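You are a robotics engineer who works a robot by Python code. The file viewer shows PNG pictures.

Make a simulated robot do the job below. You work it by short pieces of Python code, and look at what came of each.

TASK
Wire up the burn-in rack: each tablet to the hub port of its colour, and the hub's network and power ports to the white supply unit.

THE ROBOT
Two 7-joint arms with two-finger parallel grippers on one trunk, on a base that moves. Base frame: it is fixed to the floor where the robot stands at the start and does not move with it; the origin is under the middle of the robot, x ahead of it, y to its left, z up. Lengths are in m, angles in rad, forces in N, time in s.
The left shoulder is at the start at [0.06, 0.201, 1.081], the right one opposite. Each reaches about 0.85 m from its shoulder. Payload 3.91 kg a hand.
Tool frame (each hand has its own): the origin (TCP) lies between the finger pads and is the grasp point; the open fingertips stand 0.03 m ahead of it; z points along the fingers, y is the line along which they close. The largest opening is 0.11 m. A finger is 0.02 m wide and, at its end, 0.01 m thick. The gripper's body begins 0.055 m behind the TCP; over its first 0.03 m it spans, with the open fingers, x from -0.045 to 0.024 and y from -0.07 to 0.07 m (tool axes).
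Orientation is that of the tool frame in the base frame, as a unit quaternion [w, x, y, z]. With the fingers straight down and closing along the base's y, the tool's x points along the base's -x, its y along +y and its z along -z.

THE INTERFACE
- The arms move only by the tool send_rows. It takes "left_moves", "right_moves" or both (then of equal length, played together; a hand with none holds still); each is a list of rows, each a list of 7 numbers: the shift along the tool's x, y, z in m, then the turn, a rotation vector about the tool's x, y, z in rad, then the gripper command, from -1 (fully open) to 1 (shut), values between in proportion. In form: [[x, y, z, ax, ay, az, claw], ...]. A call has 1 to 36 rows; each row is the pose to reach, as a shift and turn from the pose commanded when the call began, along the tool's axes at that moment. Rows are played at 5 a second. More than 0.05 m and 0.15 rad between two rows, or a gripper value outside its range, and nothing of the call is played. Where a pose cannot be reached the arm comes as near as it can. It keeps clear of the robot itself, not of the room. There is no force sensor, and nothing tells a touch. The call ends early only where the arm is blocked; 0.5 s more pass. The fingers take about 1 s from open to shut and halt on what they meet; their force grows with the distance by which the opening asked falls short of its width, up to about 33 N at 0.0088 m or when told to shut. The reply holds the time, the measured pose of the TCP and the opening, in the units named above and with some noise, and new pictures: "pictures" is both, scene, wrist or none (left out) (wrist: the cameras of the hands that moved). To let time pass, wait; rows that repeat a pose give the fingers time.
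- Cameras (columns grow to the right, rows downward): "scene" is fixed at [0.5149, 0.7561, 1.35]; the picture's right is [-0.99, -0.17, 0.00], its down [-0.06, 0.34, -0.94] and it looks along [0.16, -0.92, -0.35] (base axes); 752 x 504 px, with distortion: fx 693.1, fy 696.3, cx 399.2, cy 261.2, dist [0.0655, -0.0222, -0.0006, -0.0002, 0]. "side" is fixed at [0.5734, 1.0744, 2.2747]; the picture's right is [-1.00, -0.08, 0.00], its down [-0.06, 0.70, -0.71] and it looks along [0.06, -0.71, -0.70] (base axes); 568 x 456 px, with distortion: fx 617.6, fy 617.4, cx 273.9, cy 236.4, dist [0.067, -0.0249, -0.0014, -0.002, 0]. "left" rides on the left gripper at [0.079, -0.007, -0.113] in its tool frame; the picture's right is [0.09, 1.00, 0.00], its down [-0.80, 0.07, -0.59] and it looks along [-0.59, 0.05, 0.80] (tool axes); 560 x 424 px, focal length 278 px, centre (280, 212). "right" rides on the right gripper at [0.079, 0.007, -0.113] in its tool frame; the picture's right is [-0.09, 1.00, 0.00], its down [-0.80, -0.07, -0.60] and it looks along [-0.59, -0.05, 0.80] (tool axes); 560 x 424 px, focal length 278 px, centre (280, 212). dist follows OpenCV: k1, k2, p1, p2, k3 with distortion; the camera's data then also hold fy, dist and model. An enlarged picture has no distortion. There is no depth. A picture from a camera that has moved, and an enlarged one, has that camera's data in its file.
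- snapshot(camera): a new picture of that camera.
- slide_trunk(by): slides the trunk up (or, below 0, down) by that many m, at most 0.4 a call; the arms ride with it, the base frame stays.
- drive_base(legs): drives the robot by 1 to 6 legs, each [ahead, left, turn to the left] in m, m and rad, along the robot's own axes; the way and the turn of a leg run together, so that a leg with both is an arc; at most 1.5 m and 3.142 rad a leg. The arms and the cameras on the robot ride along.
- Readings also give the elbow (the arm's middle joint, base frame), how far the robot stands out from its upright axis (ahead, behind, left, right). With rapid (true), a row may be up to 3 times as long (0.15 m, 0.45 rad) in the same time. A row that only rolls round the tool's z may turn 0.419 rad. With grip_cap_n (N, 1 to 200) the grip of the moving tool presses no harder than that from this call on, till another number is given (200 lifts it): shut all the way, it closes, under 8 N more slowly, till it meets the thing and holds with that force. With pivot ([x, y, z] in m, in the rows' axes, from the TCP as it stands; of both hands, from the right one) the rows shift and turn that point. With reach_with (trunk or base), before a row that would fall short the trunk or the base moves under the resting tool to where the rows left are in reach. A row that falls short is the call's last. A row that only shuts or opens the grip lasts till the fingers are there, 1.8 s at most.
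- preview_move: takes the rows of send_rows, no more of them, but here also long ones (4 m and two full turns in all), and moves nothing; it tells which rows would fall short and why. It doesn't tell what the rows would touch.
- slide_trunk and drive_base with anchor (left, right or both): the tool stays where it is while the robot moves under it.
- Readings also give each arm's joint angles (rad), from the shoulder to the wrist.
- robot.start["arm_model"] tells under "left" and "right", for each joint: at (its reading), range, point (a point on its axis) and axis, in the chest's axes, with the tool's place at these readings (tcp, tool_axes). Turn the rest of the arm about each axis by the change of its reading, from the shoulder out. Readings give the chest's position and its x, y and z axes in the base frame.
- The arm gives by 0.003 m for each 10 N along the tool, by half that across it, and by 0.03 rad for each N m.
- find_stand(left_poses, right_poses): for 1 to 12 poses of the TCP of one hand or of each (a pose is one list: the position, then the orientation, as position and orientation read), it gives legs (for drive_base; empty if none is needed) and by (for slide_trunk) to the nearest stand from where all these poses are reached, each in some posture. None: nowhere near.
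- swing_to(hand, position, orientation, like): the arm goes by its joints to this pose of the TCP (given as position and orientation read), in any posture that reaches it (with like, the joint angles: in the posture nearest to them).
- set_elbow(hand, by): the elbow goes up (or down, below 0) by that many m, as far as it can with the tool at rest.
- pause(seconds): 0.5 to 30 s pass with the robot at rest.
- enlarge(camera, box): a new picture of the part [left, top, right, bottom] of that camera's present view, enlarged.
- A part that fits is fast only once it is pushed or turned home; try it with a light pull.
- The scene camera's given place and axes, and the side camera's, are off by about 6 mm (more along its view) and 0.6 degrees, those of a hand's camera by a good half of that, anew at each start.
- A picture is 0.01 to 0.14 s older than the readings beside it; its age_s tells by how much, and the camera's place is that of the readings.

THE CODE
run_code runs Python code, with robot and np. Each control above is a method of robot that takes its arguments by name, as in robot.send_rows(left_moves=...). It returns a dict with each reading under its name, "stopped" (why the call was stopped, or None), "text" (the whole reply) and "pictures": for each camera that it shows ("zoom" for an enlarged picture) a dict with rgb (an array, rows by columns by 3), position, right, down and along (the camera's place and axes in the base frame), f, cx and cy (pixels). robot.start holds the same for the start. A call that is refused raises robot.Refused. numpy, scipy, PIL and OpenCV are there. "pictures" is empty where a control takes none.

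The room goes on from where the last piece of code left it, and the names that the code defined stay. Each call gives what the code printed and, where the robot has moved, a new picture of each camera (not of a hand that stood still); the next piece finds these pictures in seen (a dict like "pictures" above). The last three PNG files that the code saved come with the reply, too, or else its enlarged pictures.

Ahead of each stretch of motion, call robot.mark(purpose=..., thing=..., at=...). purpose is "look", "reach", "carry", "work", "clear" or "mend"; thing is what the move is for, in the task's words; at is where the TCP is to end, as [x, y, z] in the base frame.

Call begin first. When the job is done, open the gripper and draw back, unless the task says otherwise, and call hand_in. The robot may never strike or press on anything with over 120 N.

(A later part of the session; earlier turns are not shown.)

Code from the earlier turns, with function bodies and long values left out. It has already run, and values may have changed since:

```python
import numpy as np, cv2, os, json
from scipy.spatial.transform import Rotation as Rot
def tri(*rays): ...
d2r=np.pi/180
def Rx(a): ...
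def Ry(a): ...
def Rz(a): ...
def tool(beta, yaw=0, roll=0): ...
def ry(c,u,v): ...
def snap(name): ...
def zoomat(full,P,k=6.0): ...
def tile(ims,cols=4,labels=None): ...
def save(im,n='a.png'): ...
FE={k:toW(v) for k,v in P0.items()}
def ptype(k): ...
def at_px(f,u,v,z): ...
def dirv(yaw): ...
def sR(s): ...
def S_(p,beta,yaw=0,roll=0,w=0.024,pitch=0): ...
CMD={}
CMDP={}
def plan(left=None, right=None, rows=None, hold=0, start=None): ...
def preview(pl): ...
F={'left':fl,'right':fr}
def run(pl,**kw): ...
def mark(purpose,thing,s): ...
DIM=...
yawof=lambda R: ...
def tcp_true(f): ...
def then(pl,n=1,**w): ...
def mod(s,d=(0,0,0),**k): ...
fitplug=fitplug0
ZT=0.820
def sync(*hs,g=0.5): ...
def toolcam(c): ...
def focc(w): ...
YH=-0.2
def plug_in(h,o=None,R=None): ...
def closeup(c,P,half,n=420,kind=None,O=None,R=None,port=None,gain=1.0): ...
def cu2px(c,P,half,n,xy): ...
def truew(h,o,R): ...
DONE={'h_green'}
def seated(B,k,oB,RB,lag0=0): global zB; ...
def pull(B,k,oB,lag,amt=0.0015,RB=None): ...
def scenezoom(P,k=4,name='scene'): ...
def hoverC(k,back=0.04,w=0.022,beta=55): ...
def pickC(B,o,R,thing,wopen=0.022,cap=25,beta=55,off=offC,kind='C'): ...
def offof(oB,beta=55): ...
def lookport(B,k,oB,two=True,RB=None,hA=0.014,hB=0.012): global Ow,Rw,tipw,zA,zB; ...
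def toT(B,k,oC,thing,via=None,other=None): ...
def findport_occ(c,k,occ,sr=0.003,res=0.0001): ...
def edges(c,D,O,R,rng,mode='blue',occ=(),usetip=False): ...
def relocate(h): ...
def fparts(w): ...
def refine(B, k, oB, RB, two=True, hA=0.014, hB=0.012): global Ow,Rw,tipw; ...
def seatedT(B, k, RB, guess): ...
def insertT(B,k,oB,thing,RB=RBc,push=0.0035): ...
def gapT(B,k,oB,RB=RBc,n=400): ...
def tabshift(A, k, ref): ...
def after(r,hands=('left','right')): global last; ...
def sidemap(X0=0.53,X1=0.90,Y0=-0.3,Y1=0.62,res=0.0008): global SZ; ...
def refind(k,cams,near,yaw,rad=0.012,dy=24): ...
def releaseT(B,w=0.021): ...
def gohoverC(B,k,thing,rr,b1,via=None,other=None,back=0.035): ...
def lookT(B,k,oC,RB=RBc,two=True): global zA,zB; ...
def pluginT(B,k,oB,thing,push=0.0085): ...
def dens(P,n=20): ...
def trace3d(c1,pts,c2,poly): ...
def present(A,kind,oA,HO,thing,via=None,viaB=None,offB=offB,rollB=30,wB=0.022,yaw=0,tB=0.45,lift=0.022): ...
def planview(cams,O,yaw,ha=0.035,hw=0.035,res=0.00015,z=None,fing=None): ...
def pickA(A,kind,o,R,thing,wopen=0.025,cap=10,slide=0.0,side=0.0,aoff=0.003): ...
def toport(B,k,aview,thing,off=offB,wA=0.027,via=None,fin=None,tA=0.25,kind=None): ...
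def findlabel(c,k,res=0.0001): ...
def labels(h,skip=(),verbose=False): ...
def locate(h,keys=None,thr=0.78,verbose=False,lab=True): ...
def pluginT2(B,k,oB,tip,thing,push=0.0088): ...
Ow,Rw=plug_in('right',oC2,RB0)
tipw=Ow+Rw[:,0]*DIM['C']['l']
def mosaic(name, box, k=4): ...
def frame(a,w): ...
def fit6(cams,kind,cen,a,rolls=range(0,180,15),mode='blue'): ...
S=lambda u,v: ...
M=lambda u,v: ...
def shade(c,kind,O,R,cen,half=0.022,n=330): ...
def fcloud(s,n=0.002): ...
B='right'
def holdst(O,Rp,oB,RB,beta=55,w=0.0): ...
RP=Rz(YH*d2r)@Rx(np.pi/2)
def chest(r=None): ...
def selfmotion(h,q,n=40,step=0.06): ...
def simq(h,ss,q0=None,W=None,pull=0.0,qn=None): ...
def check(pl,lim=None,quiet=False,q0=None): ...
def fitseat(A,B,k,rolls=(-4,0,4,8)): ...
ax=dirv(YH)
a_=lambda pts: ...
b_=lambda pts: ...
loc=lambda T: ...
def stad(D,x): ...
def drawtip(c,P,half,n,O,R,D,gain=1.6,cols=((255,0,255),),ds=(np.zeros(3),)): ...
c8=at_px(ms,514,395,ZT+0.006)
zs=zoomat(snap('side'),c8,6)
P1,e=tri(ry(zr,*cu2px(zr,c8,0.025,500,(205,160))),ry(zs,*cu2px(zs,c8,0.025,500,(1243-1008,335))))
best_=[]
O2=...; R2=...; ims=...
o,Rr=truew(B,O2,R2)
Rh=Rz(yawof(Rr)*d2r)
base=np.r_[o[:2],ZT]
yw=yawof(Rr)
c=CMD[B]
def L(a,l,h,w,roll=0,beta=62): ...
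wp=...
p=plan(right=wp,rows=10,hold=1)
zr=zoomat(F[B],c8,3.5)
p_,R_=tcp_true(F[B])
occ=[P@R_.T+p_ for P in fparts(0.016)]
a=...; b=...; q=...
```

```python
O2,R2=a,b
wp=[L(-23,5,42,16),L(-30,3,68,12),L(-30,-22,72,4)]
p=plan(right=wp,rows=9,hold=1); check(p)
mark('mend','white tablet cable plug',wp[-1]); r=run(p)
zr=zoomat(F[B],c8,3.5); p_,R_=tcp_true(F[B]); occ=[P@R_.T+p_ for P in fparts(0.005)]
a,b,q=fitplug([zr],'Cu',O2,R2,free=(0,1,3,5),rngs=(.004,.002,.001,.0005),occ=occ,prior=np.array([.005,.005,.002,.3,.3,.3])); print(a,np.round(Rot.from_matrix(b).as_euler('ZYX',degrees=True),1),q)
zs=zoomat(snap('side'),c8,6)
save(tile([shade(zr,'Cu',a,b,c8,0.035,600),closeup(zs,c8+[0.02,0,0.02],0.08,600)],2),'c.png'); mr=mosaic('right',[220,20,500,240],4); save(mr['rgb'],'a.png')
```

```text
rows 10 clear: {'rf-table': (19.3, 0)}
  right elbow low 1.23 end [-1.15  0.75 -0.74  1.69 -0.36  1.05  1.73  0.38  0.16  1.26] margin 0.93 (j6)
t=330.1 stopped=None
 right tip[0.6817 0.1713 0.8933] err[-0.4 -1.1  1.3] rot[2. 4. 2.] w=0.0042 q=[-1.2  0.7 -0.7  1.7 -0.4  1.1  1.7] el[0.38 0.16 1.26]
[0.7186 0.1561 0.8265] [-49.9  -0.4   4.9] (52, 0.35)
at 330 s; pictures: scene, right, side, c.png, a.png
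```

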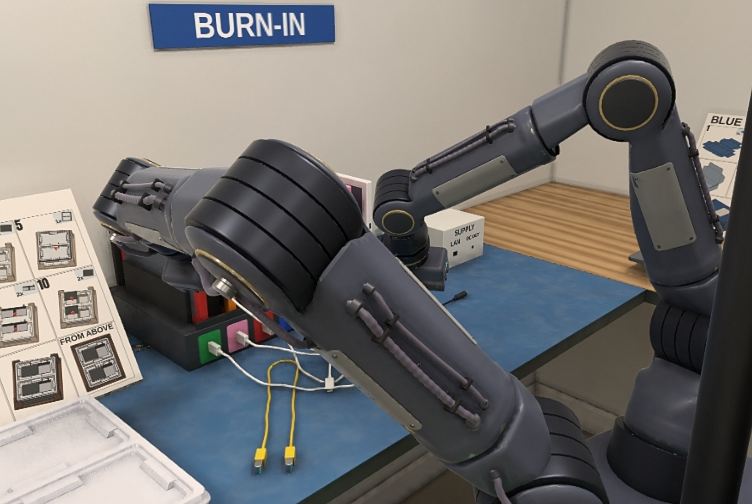

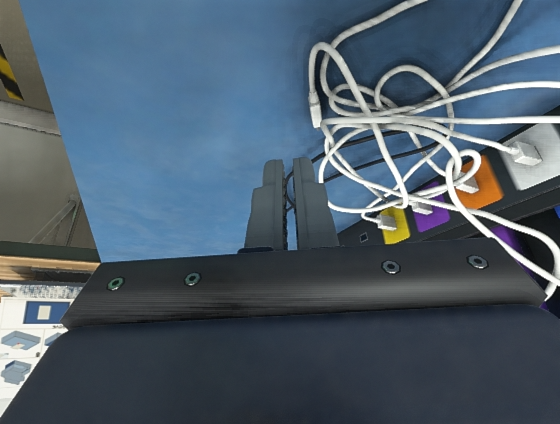

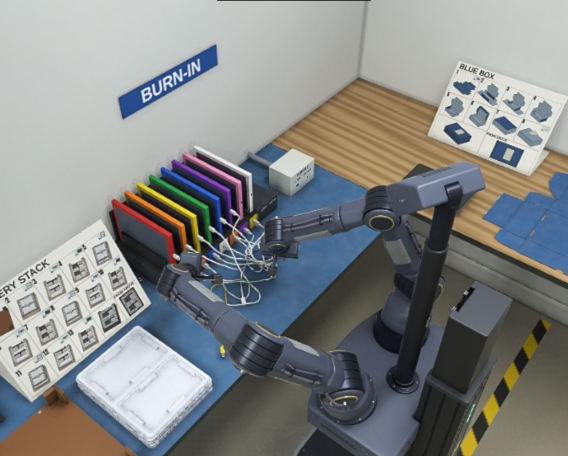

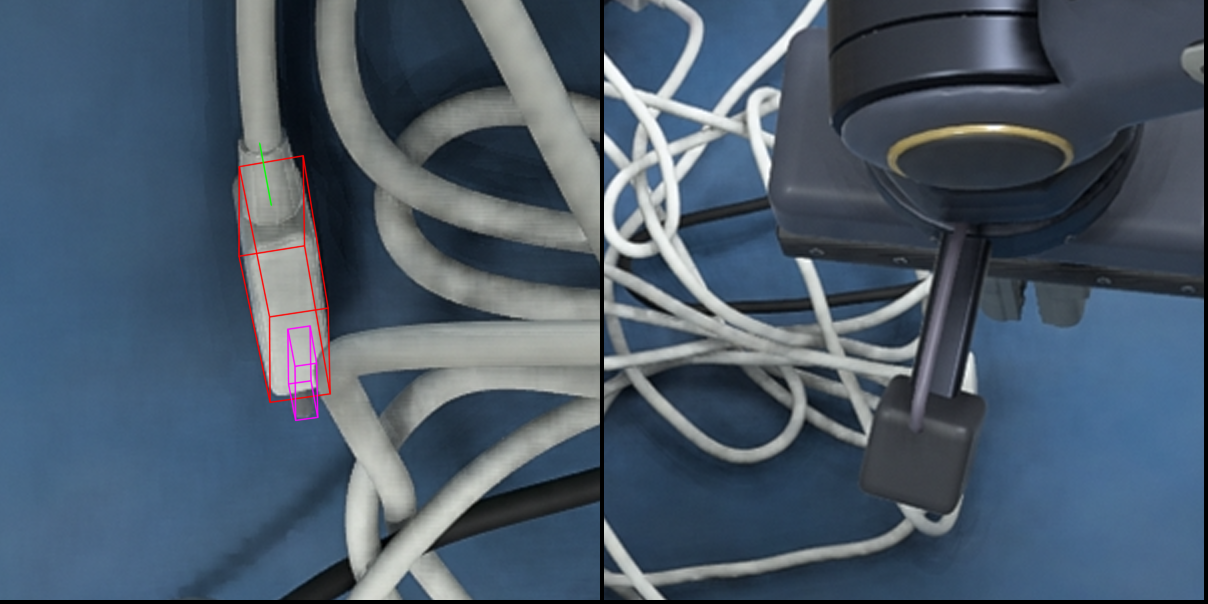

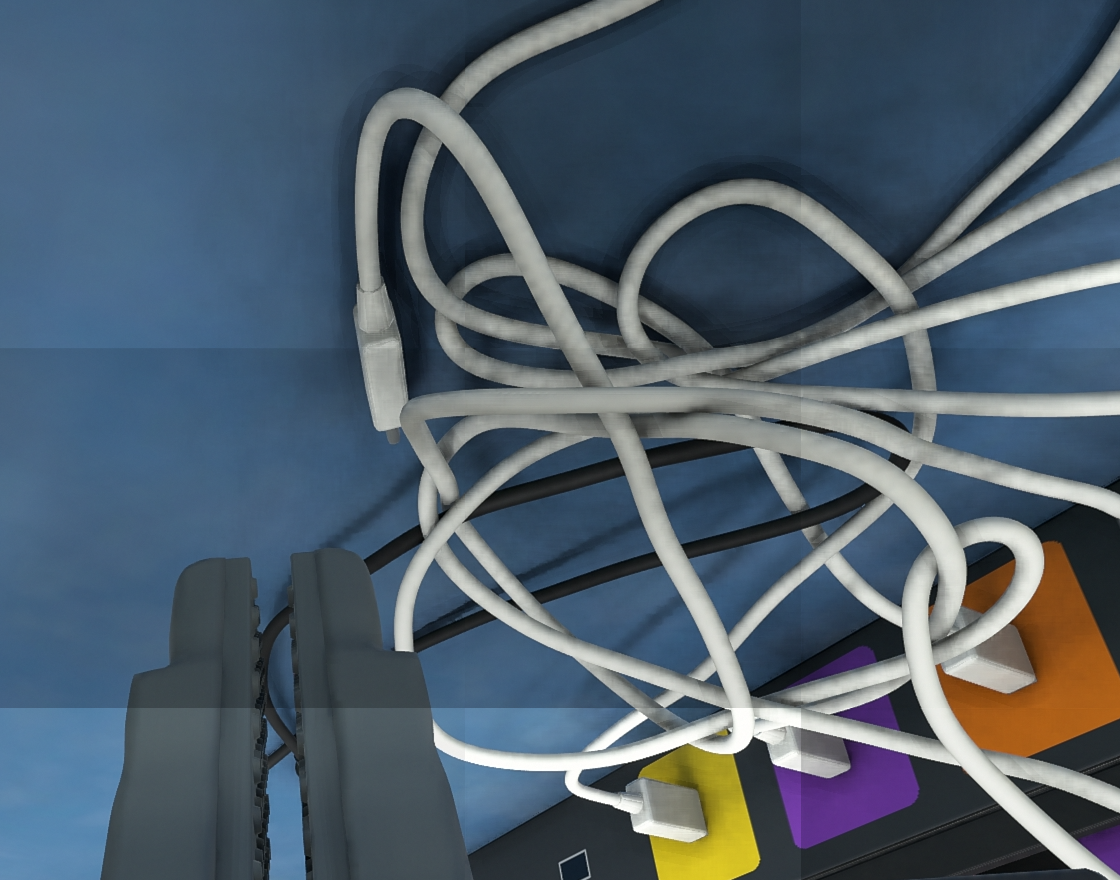

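```python
O2,R2=a,b; o,Rr=truew(B,O2,R2); Rh=Rz(yawof(Rr)*d2r); base=np.r_[o[:2],ZT]; yw=yawof(Rr)-3
for nm,px in (('apex',(402,415)),('c6 loop',(395,620)),('own',(480,170))):
    for h in (25,35,45,55,65): print(nm,h,np.round((at_px(mr,*px,ZT+h*1e-3)-base)@Rh*1e3,1))
print('hand',np.round((CMD[B][:3]-base)@Rh*1e3,1))
```

```text
apex 25 [-17.9   1.2  25. ]
apex 35 [-28.8   1.5  35. ]
apex 45 [-39.7   1.9  45. ]
apex 55 [-50.6   2.2  55. ]
apex 65 [-61.5   2.5  65. ]
c6 loop 25 [45.7 -8.1 25. ]
c6 loop 35 [30.2 -7.1 35. ]
c6 loop 45 [14.7 -6.1 45. ]
c6 loop 55 [-0.9 -5.1 55. ]
c6 loop 65 [-16.4  -4.1  65. ]
own 25 [-61.2  17.1  25. ]
own 35 [-68.9  16.3  35. ]
own 45 [-76.6  15.4  45. ]
own 55 [-84.4  14.6  55. ]
own 65 [-92.1  13.8  65. ]
hand [-36.2 -18.6  72. ]
at 330 s; pictures: none, as the robot has not moved
```

```python
sync(B,g=0.6)
wp=[(3/11,L(-33,-18,46,4)),(5/11,L(-25,-16,26,4)),(7/11,L(-23,-5,23,6)),(9/11,L(-22,0.5,22,16)),(1.0,L(-21.5,0.5,21,16))]
p=plan(right=wp,rows=11,hold=1); check(p)
mark('reach','white tablet cable plug',wp[-1][1]); r=run(p)
zr=zoomat(F[B],c8,3.5); p_,R_=tcp_true(F[B]); occ=[P@R_.T+p_ for P in fparts(0.016)]
a,b,q=fitplug([zr],'Cu',O2,R2,free=(0,1,3,5),rngs=(.004,.002,.001,.0005),occ=occ,prior=np.array([.005,.005,.002,.3,.3,.3])); print(a,np.round(Rot.from_matrix(b).as_euler('ZYX',degrees=True),1),q)
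save(tile([shade(zr,'Cu',a,b,c8,0.035,600),closeup(zoomat(snap('side'),c8,6),c8,0.06,600)],2),'c.png')
```

```text
rows 12 clear: {'rf-table': (16.3, 10)}
  right elbow low 1.24 end [-1.06  0.84 -0.7   1.72 -0.38  0.87  1.67  0.41  0.18  1.24] margin 0.88 (j4)
t=332.6 stopped=None
 right tip[0.7043 0.1734 0.8422] err[-1.9  0.   1.2] rot[-0.  1. -6.] w=0.0160 q=[-1.1  0.8 -0.7  1.7 -0.4  0.9  1.7] el[0.41 0.18 1.24]
[0.7202 0.156  0.8265] [-50.5  -0.3  11. ] (50, 0.58)
at 333 s; pictures: scene, right, side, c.png
```

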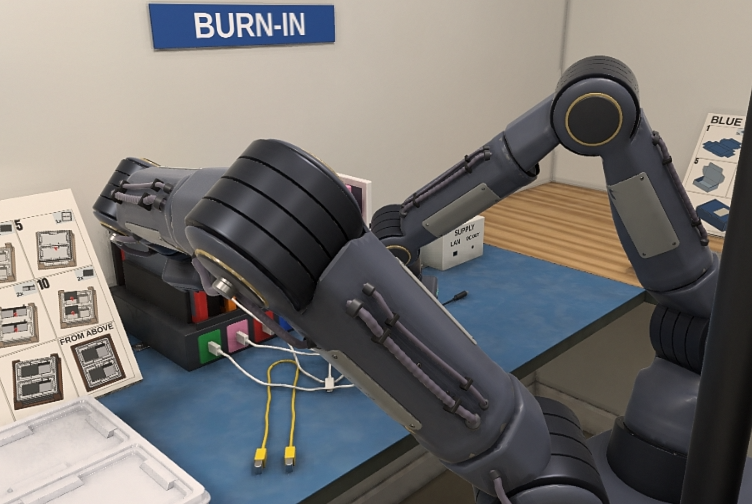

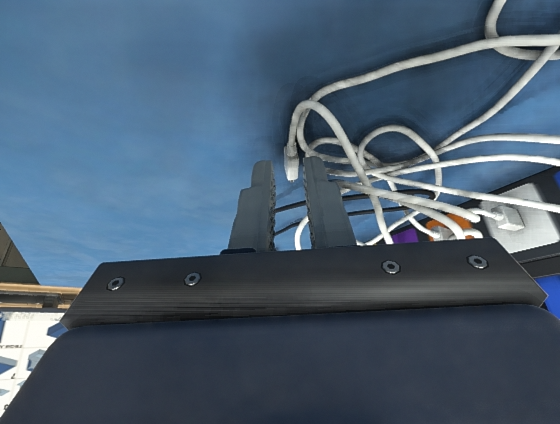

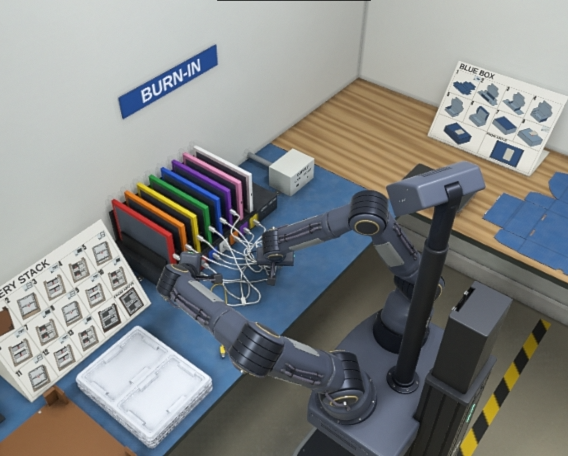

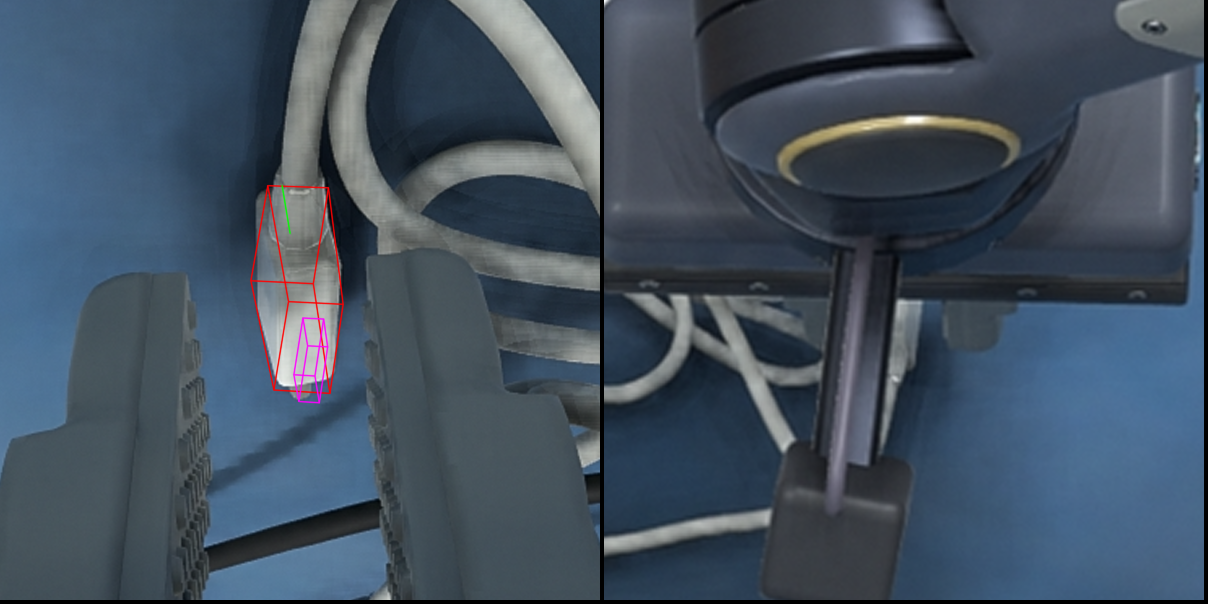

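```python
best_=[]
for yv in (-60,-54,-48):
  for rl in (-12,-4,4):
    Rr=Rz(yv*d2r)@Rx(rl*d2r); Oo=at_px(zr,*cu2px(zr,c8,0.035,600,(303,385)),ZT+0.0123)-Rr@[0,0,0.0060]
    a,b,q=fitplug([zr],'Cu',Oo,Rr,free=(0,1,3,5),rngs=(.001,.0005),occ=occ,prior=np.array([.003,.003,.002,.3,.3,.3])); best_.append((q[0]/(q[1]+.3),a,b,q))
best_.sort(key=lambda t:-t[0])
for s,a,b,q in best_[:4]: print(a,np.round(Rot.from_matrix(b).as_euler('ZYX',degrees=True),1),q)
O2,R2=best_[0][1:3]; Rh=Rz(yawof(R2)*d2r); base=np.r_[O2[:2],ZT]
for px in ((350,150),(380,205),(420,235),(470,260),(388,240)):
    print(px,[list(np.round((at_px(zr,*cu2px(zr,c8,0.035,600,px),ZT+h)-base)@Rh*1e3,1)) for h in (0.002,0.006,0.010)])
p_,R_=tcp_true(F[B]); print('hand',np.round((p_+0.03*R_[:,2]-base)@Rh*1e3,1))
save(tile([closeup(zr,c8,0.02,600),shade(zr,'Cu',O2,R2,c8,0.02,600)],2),'c.png')
```

```text
[0.7186 0.1553 0.8263] [-57.   -0.3  -9.6] (40, 0.12)
[0.7186 0.1554 0.8263] [-57.6   0.5 -12.1] (60, 0.35)
[0.7186 0.1553 0.8263] [-57.9   0.3 -11.7] (55, 0.33)
[0.7186 0.1553 0.8263] [-58.1  -0.8 -11.6] (55, 0.34)
(350, 150) [[np.float64(-28.8), np.float64(5.8), np.float64(2.0)], [np.float64(-33.6), np.float64(5.3), np.float64(6.0)], [np.float64(-38.3), np.float64(4.8), np.float64(10.0)]]
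(380, 205) [[np.float64(-19.7), np.float64(9.4), np.float64(2.0)], [np.float64(-24.8), np.float64(8.8), np.float64(6.0)], [np.float64(-29.8), np.float64(8.2), np.float64(10.0)]]
(420, 235) [[np.float64(-14.1), np.float64(14.2), np.float64(2.0)], [np.float64(-19.4), np.float64(13.4), np.float64(6.0)], [np.float64(-24.6), np.float64(12.6), np.float64(10.0)]]
(470, 260) [[np.float64(-9.1), np.float64(20.4), np.float64(2.0)], [np.float64(-14.5), np.float64(19.3), np.float64(6.0)], [np.float64(-20.0), np.float64(18.3), np.float64(10.0)]]
(388, 240) [[np.float64(-13.5), np.float64(10.7), np.float64(2.0)], [np.float64(-18.8), np.float64(10.0), np.float64(6.0)], [np.float64(-24.1), np.float64(9.3), np.float64(10.0)]]
hand [-23.   -2.1  22.2]
at 333 s; pictures: c.png
```

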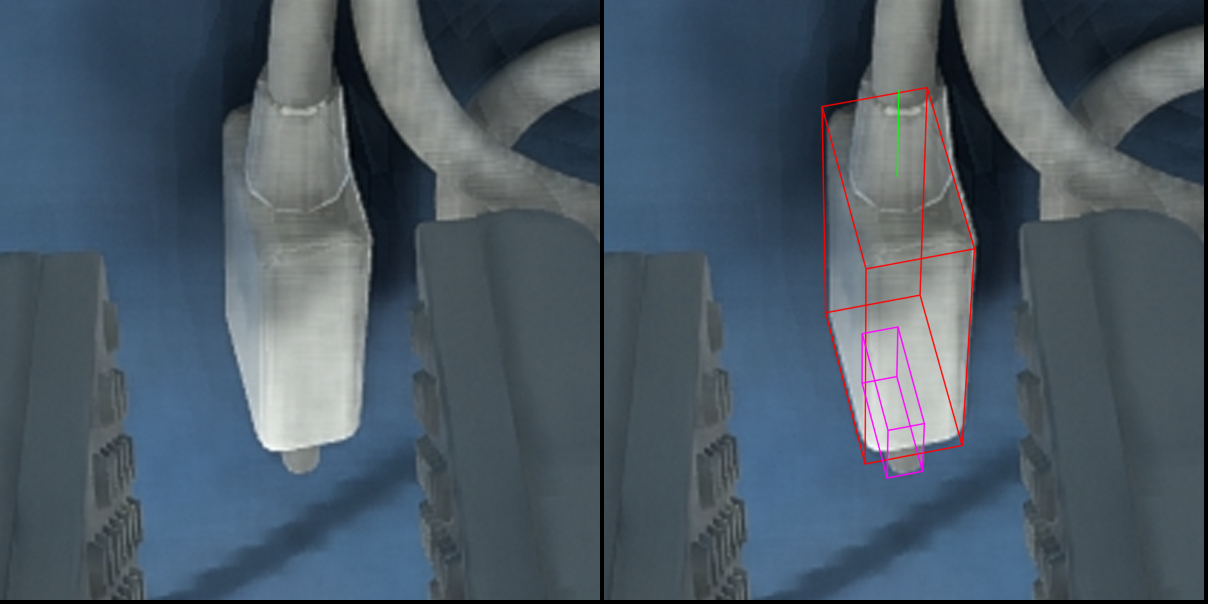

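```python
o,Rr=truew(B,O2,R2); sync(B,g=0.9); Rh=Rz(yawof(Rr)*d2r); base=np.r_[o[:2],ZT]; yw=yawof(Rr)
wp=[(2/7,L(-12,0.6,18,14,-3,65)),(4.5/7,L(-8.5,0.2,8.2,14,-5,66)),(1.0,L(-14,0.2,7.7,14,-5,66))]
p=then(plan(right=wp,rows=7,hold=1),right=0.0); check(p)
mark('reach','white tablet cable plug',wp[-1][1]); r=run(p,grip_cap_n=25); w=r['right_grip_width']
z=zoomat(F[B],c8,6); tz=toolcam(z); p_,R_=tcp_true(F[B]); print('tip h',(p_+0.03*R_[:,2])[2]-ZT)
RBu=R_.T@Rz(yawof(R_@tool(66).T)*d2r)@Rx(-5*d2r); oN=R_.T@(np.r_[O2[:2],ZT+0.0064]-p_); oN[1]=0
oC,RC,q=fitplug([tz],'Cu',oN,RBu,free=(0,),mode='rgb',rngs=(.002,.001,.0005),occ=focc(w+0.001))
print(oN,oC,np.degrees(Rot.from_matrix(tool(66)@RC).as_rotvec()),q)
save(tile([closeup(tz,oC-RC[:,0]*0.011,0.018,500,gain=1.3),shade(tz,'Cu',oC,RC,oC-RC[:,0]*0.011,0.018,500)],3),'a.png')
```

```text
rows 9 clear: {'rf-table': (2.1, 8)}
  right elbow low 1.22 end [-0.95  0.89 -0.64  1.6  -0.3   0.99  1.6   0.44  0.18  1.22] margin 0.98 (j4)
t=335.1 stopped=None
 right tip[0.7126 0.1676 0.8276] err[ 0.8 -0.2 -0.1] rot[ -3. -12.  -2.] w=0.0059 q=[-1.   0.9 -0.7  1.6 -0.3  1.   1.6] el[0.44 0.17 1.22]
tip h 0.007621031684500346
[-0.0118  0.      0.0369] [-0.0102 -0.      0.0361] [-0.5093  0.5132  0.0426] (28, 0.19)
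at 335 s; pictures: scene, right, side, a.png
```

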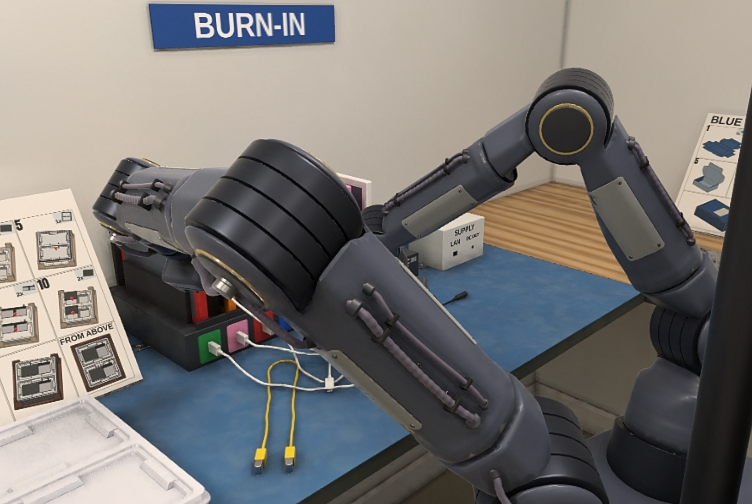

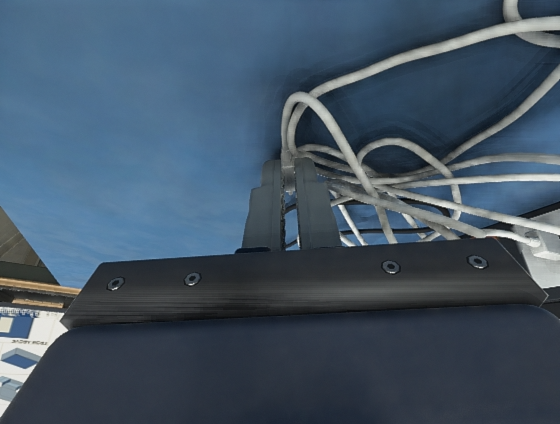

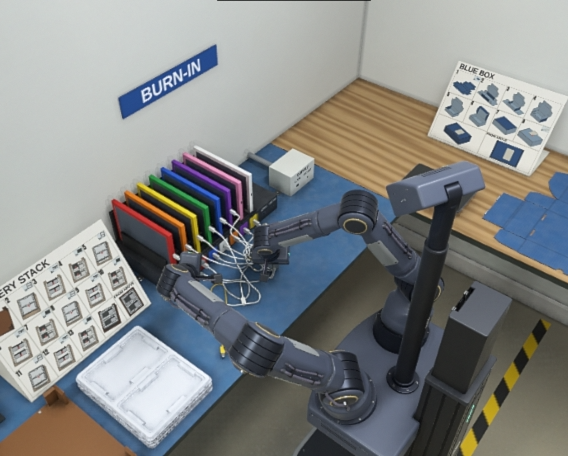

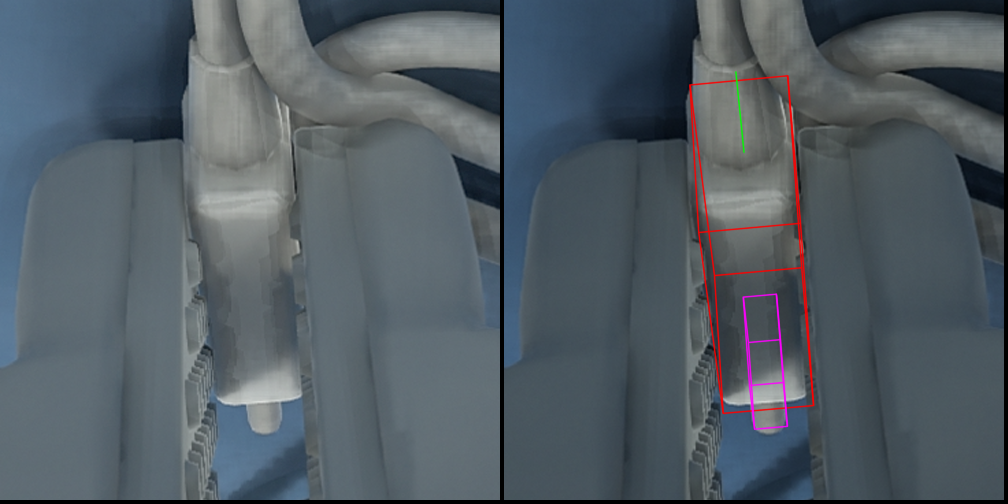

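```python
k='t_white'; RB8=tool(66).T@Rx(np.pi/2); sync(B,g=0.4)
pi_=holdst(FE[k]-dirv(YH)*(0.006+0.0065),RP,oC,RB8,beta=66); c=CMD[B]
wp=[mod(c,dirv(c[4])*0.012+[-0.003,-0.002,0.016]),S_([0.722,0.095,0.895],66,-48,-2,0),S_([0.765,0.045,0.975],66,-22,0,0),mod(pi_,[-0.035,-0.006,0.018],yaw=-4),pi_]
av=S_([0.785,0.325,1.02],90,23,-52,0.024)
p=plan(right=wp,left=[(0.35,CMD['left']),(0.9,av)],hold=1); check(p); print(preview(p)['text'][:200])
mark('carry','white tablet cable plug',pi_); r=run(p)
im=lookport(B,k,oC,RB=RB8); save(im,'a.png')
```

```text
rows 14 clear: {'rf-tabs': (16.1, 12), 'rf-table': (10.8, 0)}
  left elbow low 1.20 end [0.48 0.51 0.82 1.47 0.06 0.87 0.5  0.43 0.62 1.2 ] margin 1.05 (j6)
  right elbow low 1.23 end [-0.41  0.63 -0.39  1.18 -0.18  0.98  0.14  0.47  0.03  1.23] margin 0.95 (j4)
every row is in reach
t=338.6 stopped=None
 left tip[0.7852 0.3244 1.021 ] err[ 0.2 -0.6  1. ] rot[ 5. -0.  4.] w=0.0238 q=[0.5 0.5 0.8 1.5 0.1 0.9 0.5] el[0.43 0.62 1.2 ]
 right tip[0.8689 0.0651 0.9648] err[ 0.3 -0.8 -1.3] rot[ 2.  7. -3.] w=0.0059 q=[-0.4  0.6 -0.4  1.2 -0.2  1.   0.2] el[0.47 0.03 1.24]
locate right 9 ports; corr [-0.6  -0.17 -0.05  0.8   0.2   1.43] sd [0.21 0.17 0.15] res 2.4
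locate left 12 ports; corr [-0.05  1.06 -0.08  1.35 -0.13 -0.67] sd [0.26 0.26 0.31] res 0.9
tip-port [-6.8  -0.69 -1.5 ] axis [ 1.     -0.0047 -0.0074] width dir [ 0.0074 -0.0027  1.    ]
at 339 s; pictures: scene, right, left, side, a.png
```

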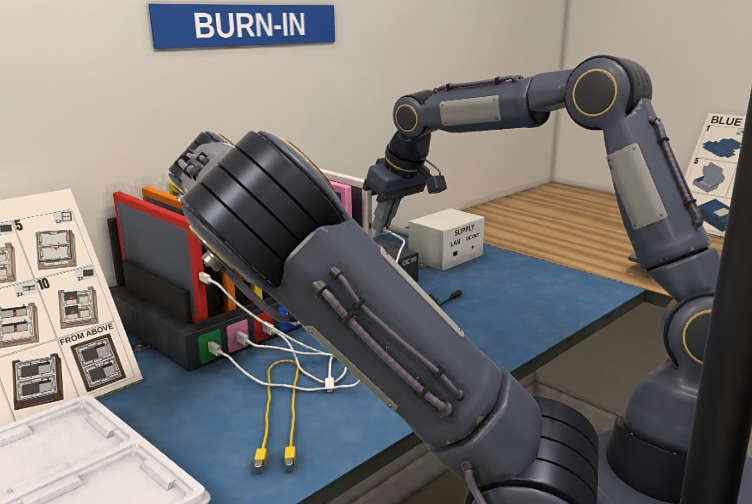

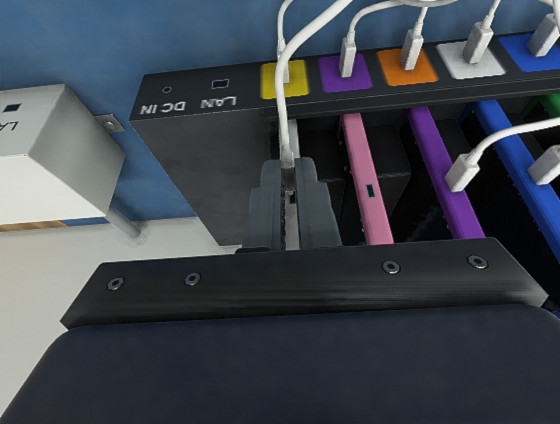

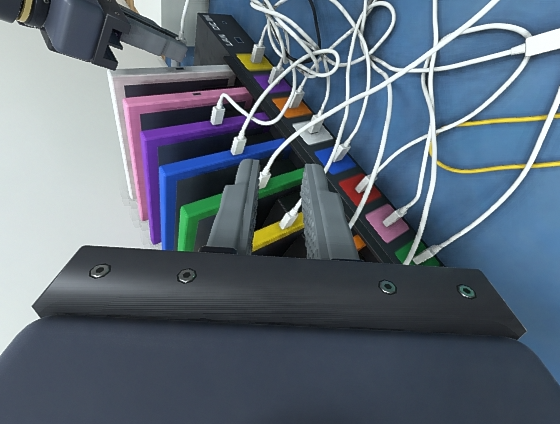

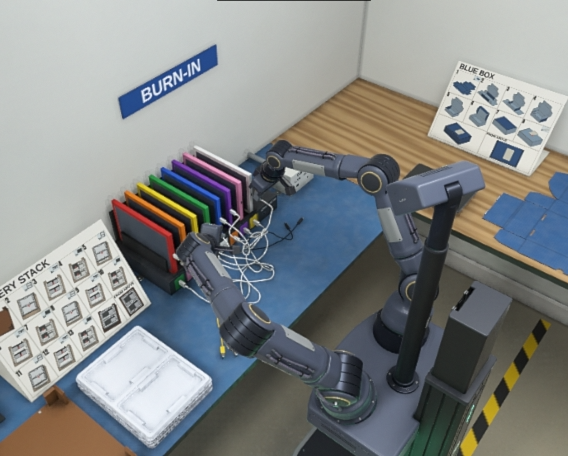

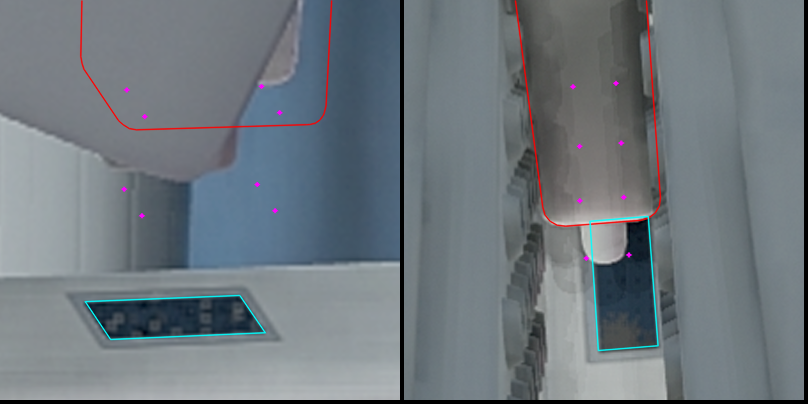

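```python
v=tipw-zB['pn']; v/=np.linalg.norm(v); Pc=tipw-v*0.0035-[0.003,0,0]
save(tile([closeup(zA,Pc,0.011,700,gain=1.3),drawtip(zA,Pc,0.011,700,Ow-v*0.0035,Rw,DIM['C'],1.3)],2),'a.png')
zB2=zoomat(F[B],Ow-[0.008,0,0],6)
save(tile([drawtip(zB2,Ow-[0.008,0,0],0.016,700,Ow-v*0.0035,Rw,DIM['C'],1.2),shade(zB2,'C',Ow-v*0.0035,Rw,Ow-[0.008,0,0],0.016,700)],2),'b.png')
```

```text
at 339 s; pictures: a.png, b.png
```

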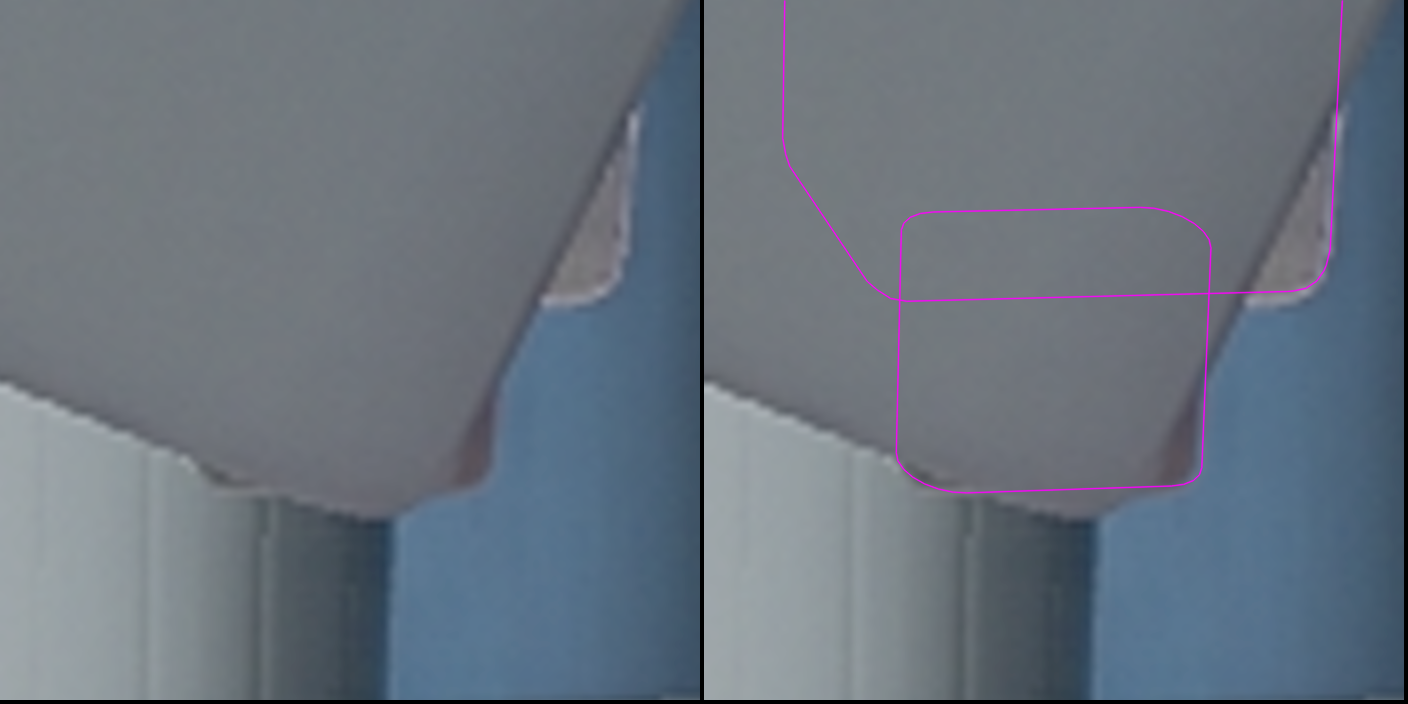

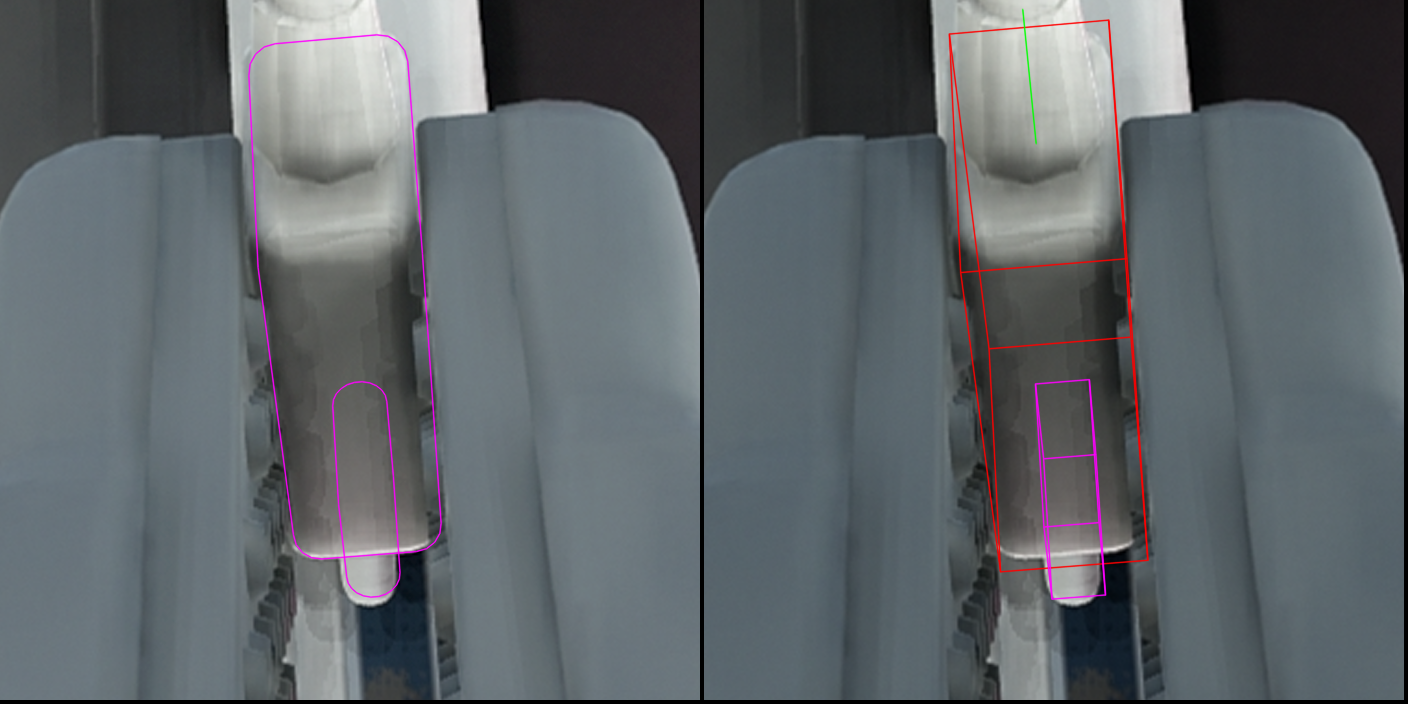

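```python
def insert2(B,k,oB,RB,Rp,thing,push,beta,step=0.0025):
    l=DIM[ptype(k)]['l']; ax=dirv(YH); O,R=plug_in(B,oB,RB); g=(FE[k]-O)@ax-l
    sync(B,g=0.8); lag0=(CMDP[B][0]-tcp_true(F[B])[0])@ax
    d=FE[k]-O-R[:,0]*l; print('gap',np.round(d*1e3,2),'turn',np.round(np.degrees(Rot.from_matrix(Rp@R.T).as_rotvec()),1)); assert 0.002<g<0.013 and np.linalg.norm(d-(d@ax)*ax)<0.005
    xs=[-min(g,0.0045),-min(g,0.003),-0.0018,-0.0006]+list(np.arange(0.0013,l+push-0.001,step))+[l+push]*2
    ss=np.array([holdst(FE[k]+ax*(x-l),Rp,oB,RB,beta) for x in xs])
    mark('work',thing,holdst(FE[k],Rp,oB,RB,beta)); run({B:ss})
    return seated(B,k,oB,RB,lag0)
Rn_=Ry(-3*d2r)@Rw; tip=tipw-v*0.0035+[0.0001,-0.00015,0.00025]; On=tip-Rn_[:,0]*0.006
p_,R_=tcp_true(F[B]); oB=R_.T@(On-p_); RB=R_.T@Rn_; print(oB)
chk=tile([drawtip(zA,Pc,0.011,500,On,Rn_,DIM['C'],1.3),drawtip(zB2,Ow-[0.008,0,0],0.016,500,On,Rn_,DIM['C'],1.2)],2); save(chk,'b.png')
s_=holdst(FE[k]+ax*0.001,RP,oB,RB,66); check({B:np.array([s_])},lim=0.002)
```

```text
[-0.0084 -0.      0.0333]
rows 1 clear: {'rb-tabs': (18.5, 0), 'rf-tabs': (-0.4, 0)}
  right elbow low 1.22 end [-0.36  0.71 -0.36  1.03 -0.16  1.1   0.12  0.49  0.03  1.22] margin 0.91 (j6)
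at 339 s; pictures: b.png
```

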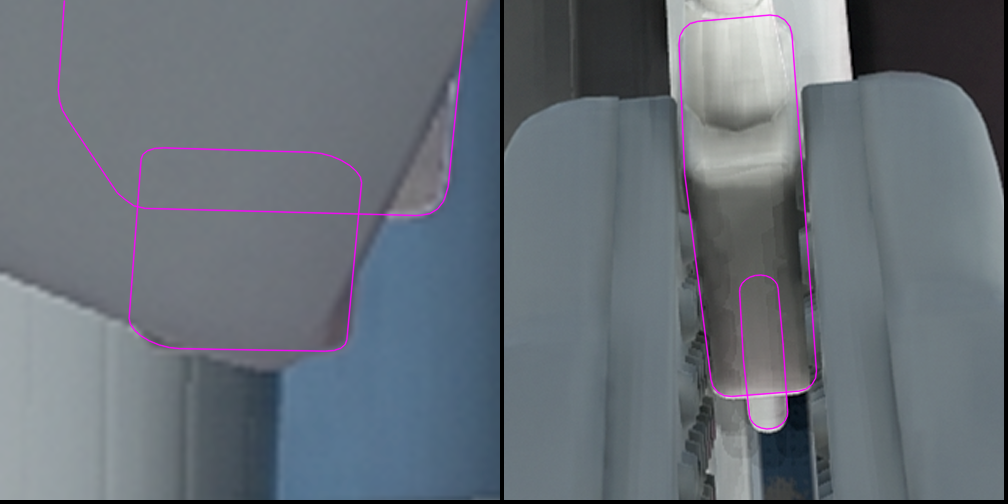

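```python
zref=zA
x,lag,i1=insert2(B,k,oB,RB,RP,'white tablet cable plug',0.008,66); print('tablet',tabshift('left',k,zref))
ims=[closeup(zoomat(F['left'],FE[k],6),FE[k],0.018,400),closeup(zB,FE[k]-[0.004,0,0],0.012,400,gain=1.2)]
if x>-0.0005:
    x2,lag2,i2=pull(B,k,oB,lag,0.0025,RB); print('tablet',tabshift('left',k,zref))
    ims+=[closeup(zoomat(F['left'],FE[k],6),FE[k],0.018,400),closeup(zB,FE[k]-[0.004,0,0],0.012,400,gain=1.2)]
save(tile(ims,4),'a.png')
```

```text
gap [ 9.58  0.69 -0.74] turn [-0.2  2.6  0.1]
t=340.9 stopped=None
 right tip[0.8831 0.0672 0.9653] err[-8.7  1.3  0.6] rot[ 0. 20.  4.] w=0.0059 q=[-0.4  0.7 -0.3  1.  -0.2  1.1  0.1] el[0.5  0.04 1.21]
locate right 8 ports; corr [ 0.8  -0.85 -0.42  0.5  -0.29  0.76] sd [0.21 0.2  0.15] res 1.4
front-port [0.15 0.63 0.  ] lag 7.8
tablet 0.0014000000000000015
t=341.6 stopped=None
 right tip[0.8825 0.0672 0.9645] err[ 1.   1.3 -0.2] rot[  3. -10.   4.] w=0.0059 q=[-0.4  0.7 -0.4  1.1 -0.2  1.1  0.1] el[0.49 0.03 1.22]
locate right 8 ports; corr [ 1.25 -0.53  0.08 -0.09 -0.13  1.52] sd [0.21 0.19 0.15] res 1.1
front-port [-0.1   1.06 -0.04] lag -2.2
tablet -0.002
at 342 s; pictures: scene, right, side, a.png
```

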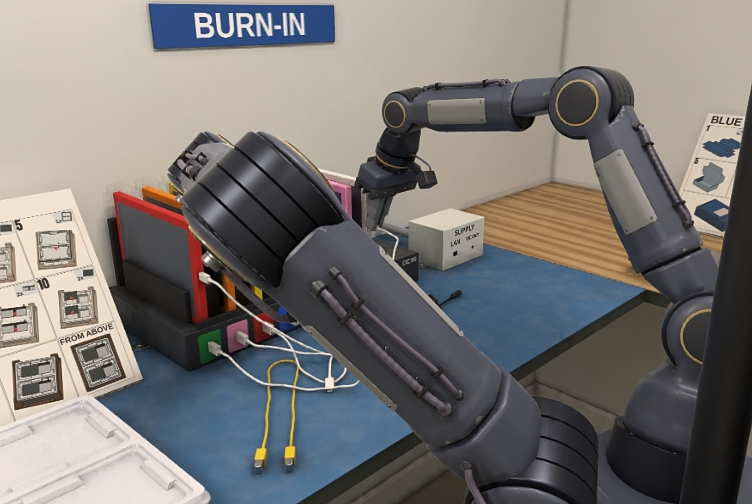

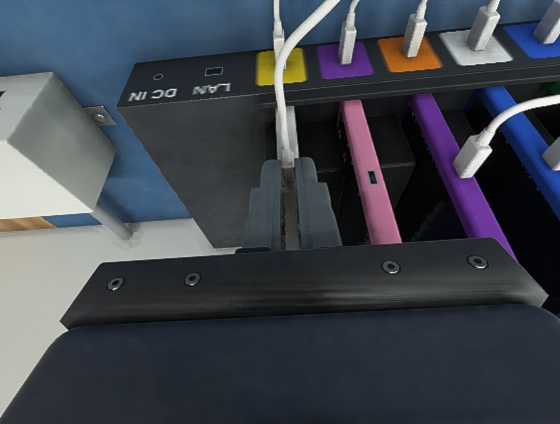

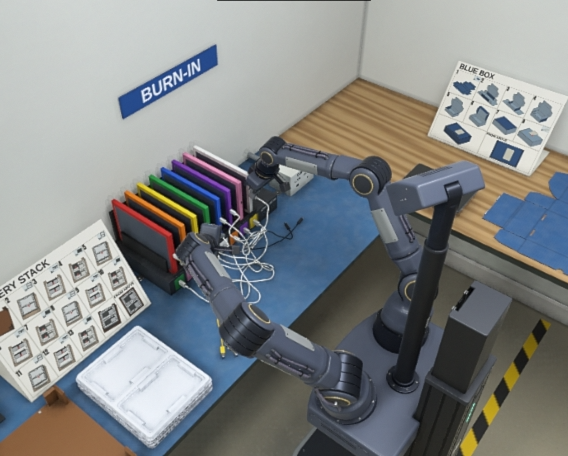

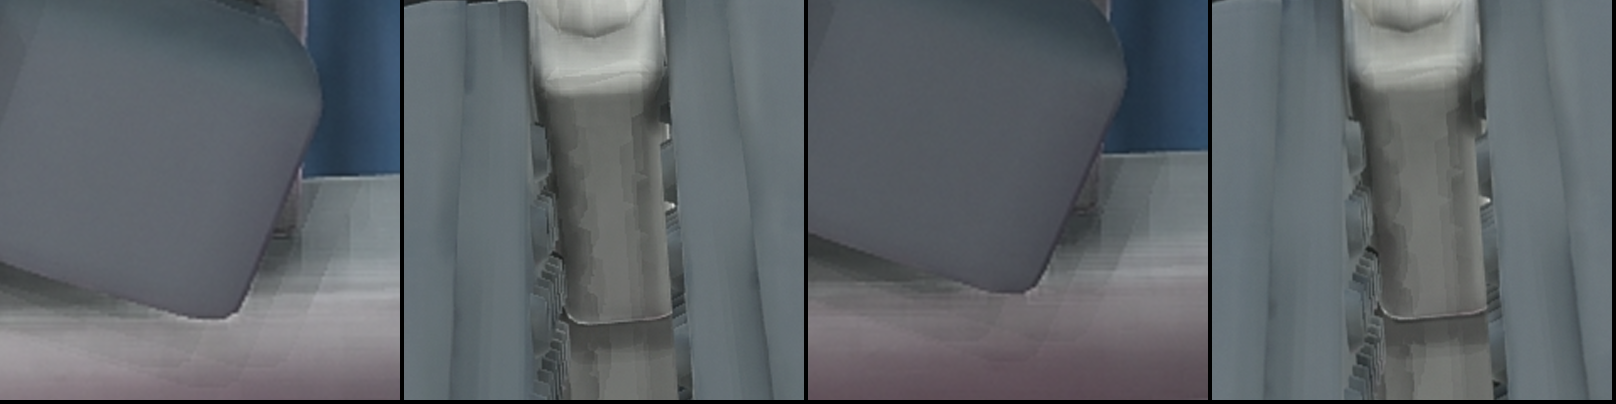

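```python
DONE.add('t_white')
save(sidemap(),'a.png')
c5=np.array([0.703,0.335,0.826])
zs=zoomat(snap('side'),c5,6); zc=zoomat(snap('scene'),c5,6); zl=zoomat(F['left'],c5,4)
bs=[]
for pt in (0,8,16):
  for rl in (-15,0,15):
    Rr=Rz(138*d2r)@Ry(pt*d2r)@Rx(rl*d2r); Oo=c5+Rr[:,0]*0.0108
    a,b,q=fitplug([zs,zc,zl],'C',Oo,Rr,free=range(6),rngs=(.004,.002,.001,.0005),prior=np.array([.005,.005,.004,.3,.3,.3])); bs.append((q[0]/(q[1]+.3),a,b,q))
bs.sort(key=lambda t:-t[0])
for s,a,b,q in bs[:3]: print(a,np.round(Rot.from_matrix(b).as_euler('ZYX',degrees=True),1),q)
O5,R5=bs[0][1:3]
save(tile([shade(c,'C',O5,R5,c5,0.05,560) for c in (zs,zc,zl)],3),'b.png')
ml=mosaic('left',[240,0,560,240],4); save(ml['rgb'],'c.png')
```

```text
[0.6918 0.3424 0.8245] [139.3  10.3   8.3] (80, 0.06)
[0.6921 0.342  0.8226] [139.6  14.1   0.4] (79, 0.06)
[0.6921 0.3419 0.8226] [139.7  14.5   9.3] (76, 0.05)
at 342 s; pictures: a.png, b.png, c.png
```

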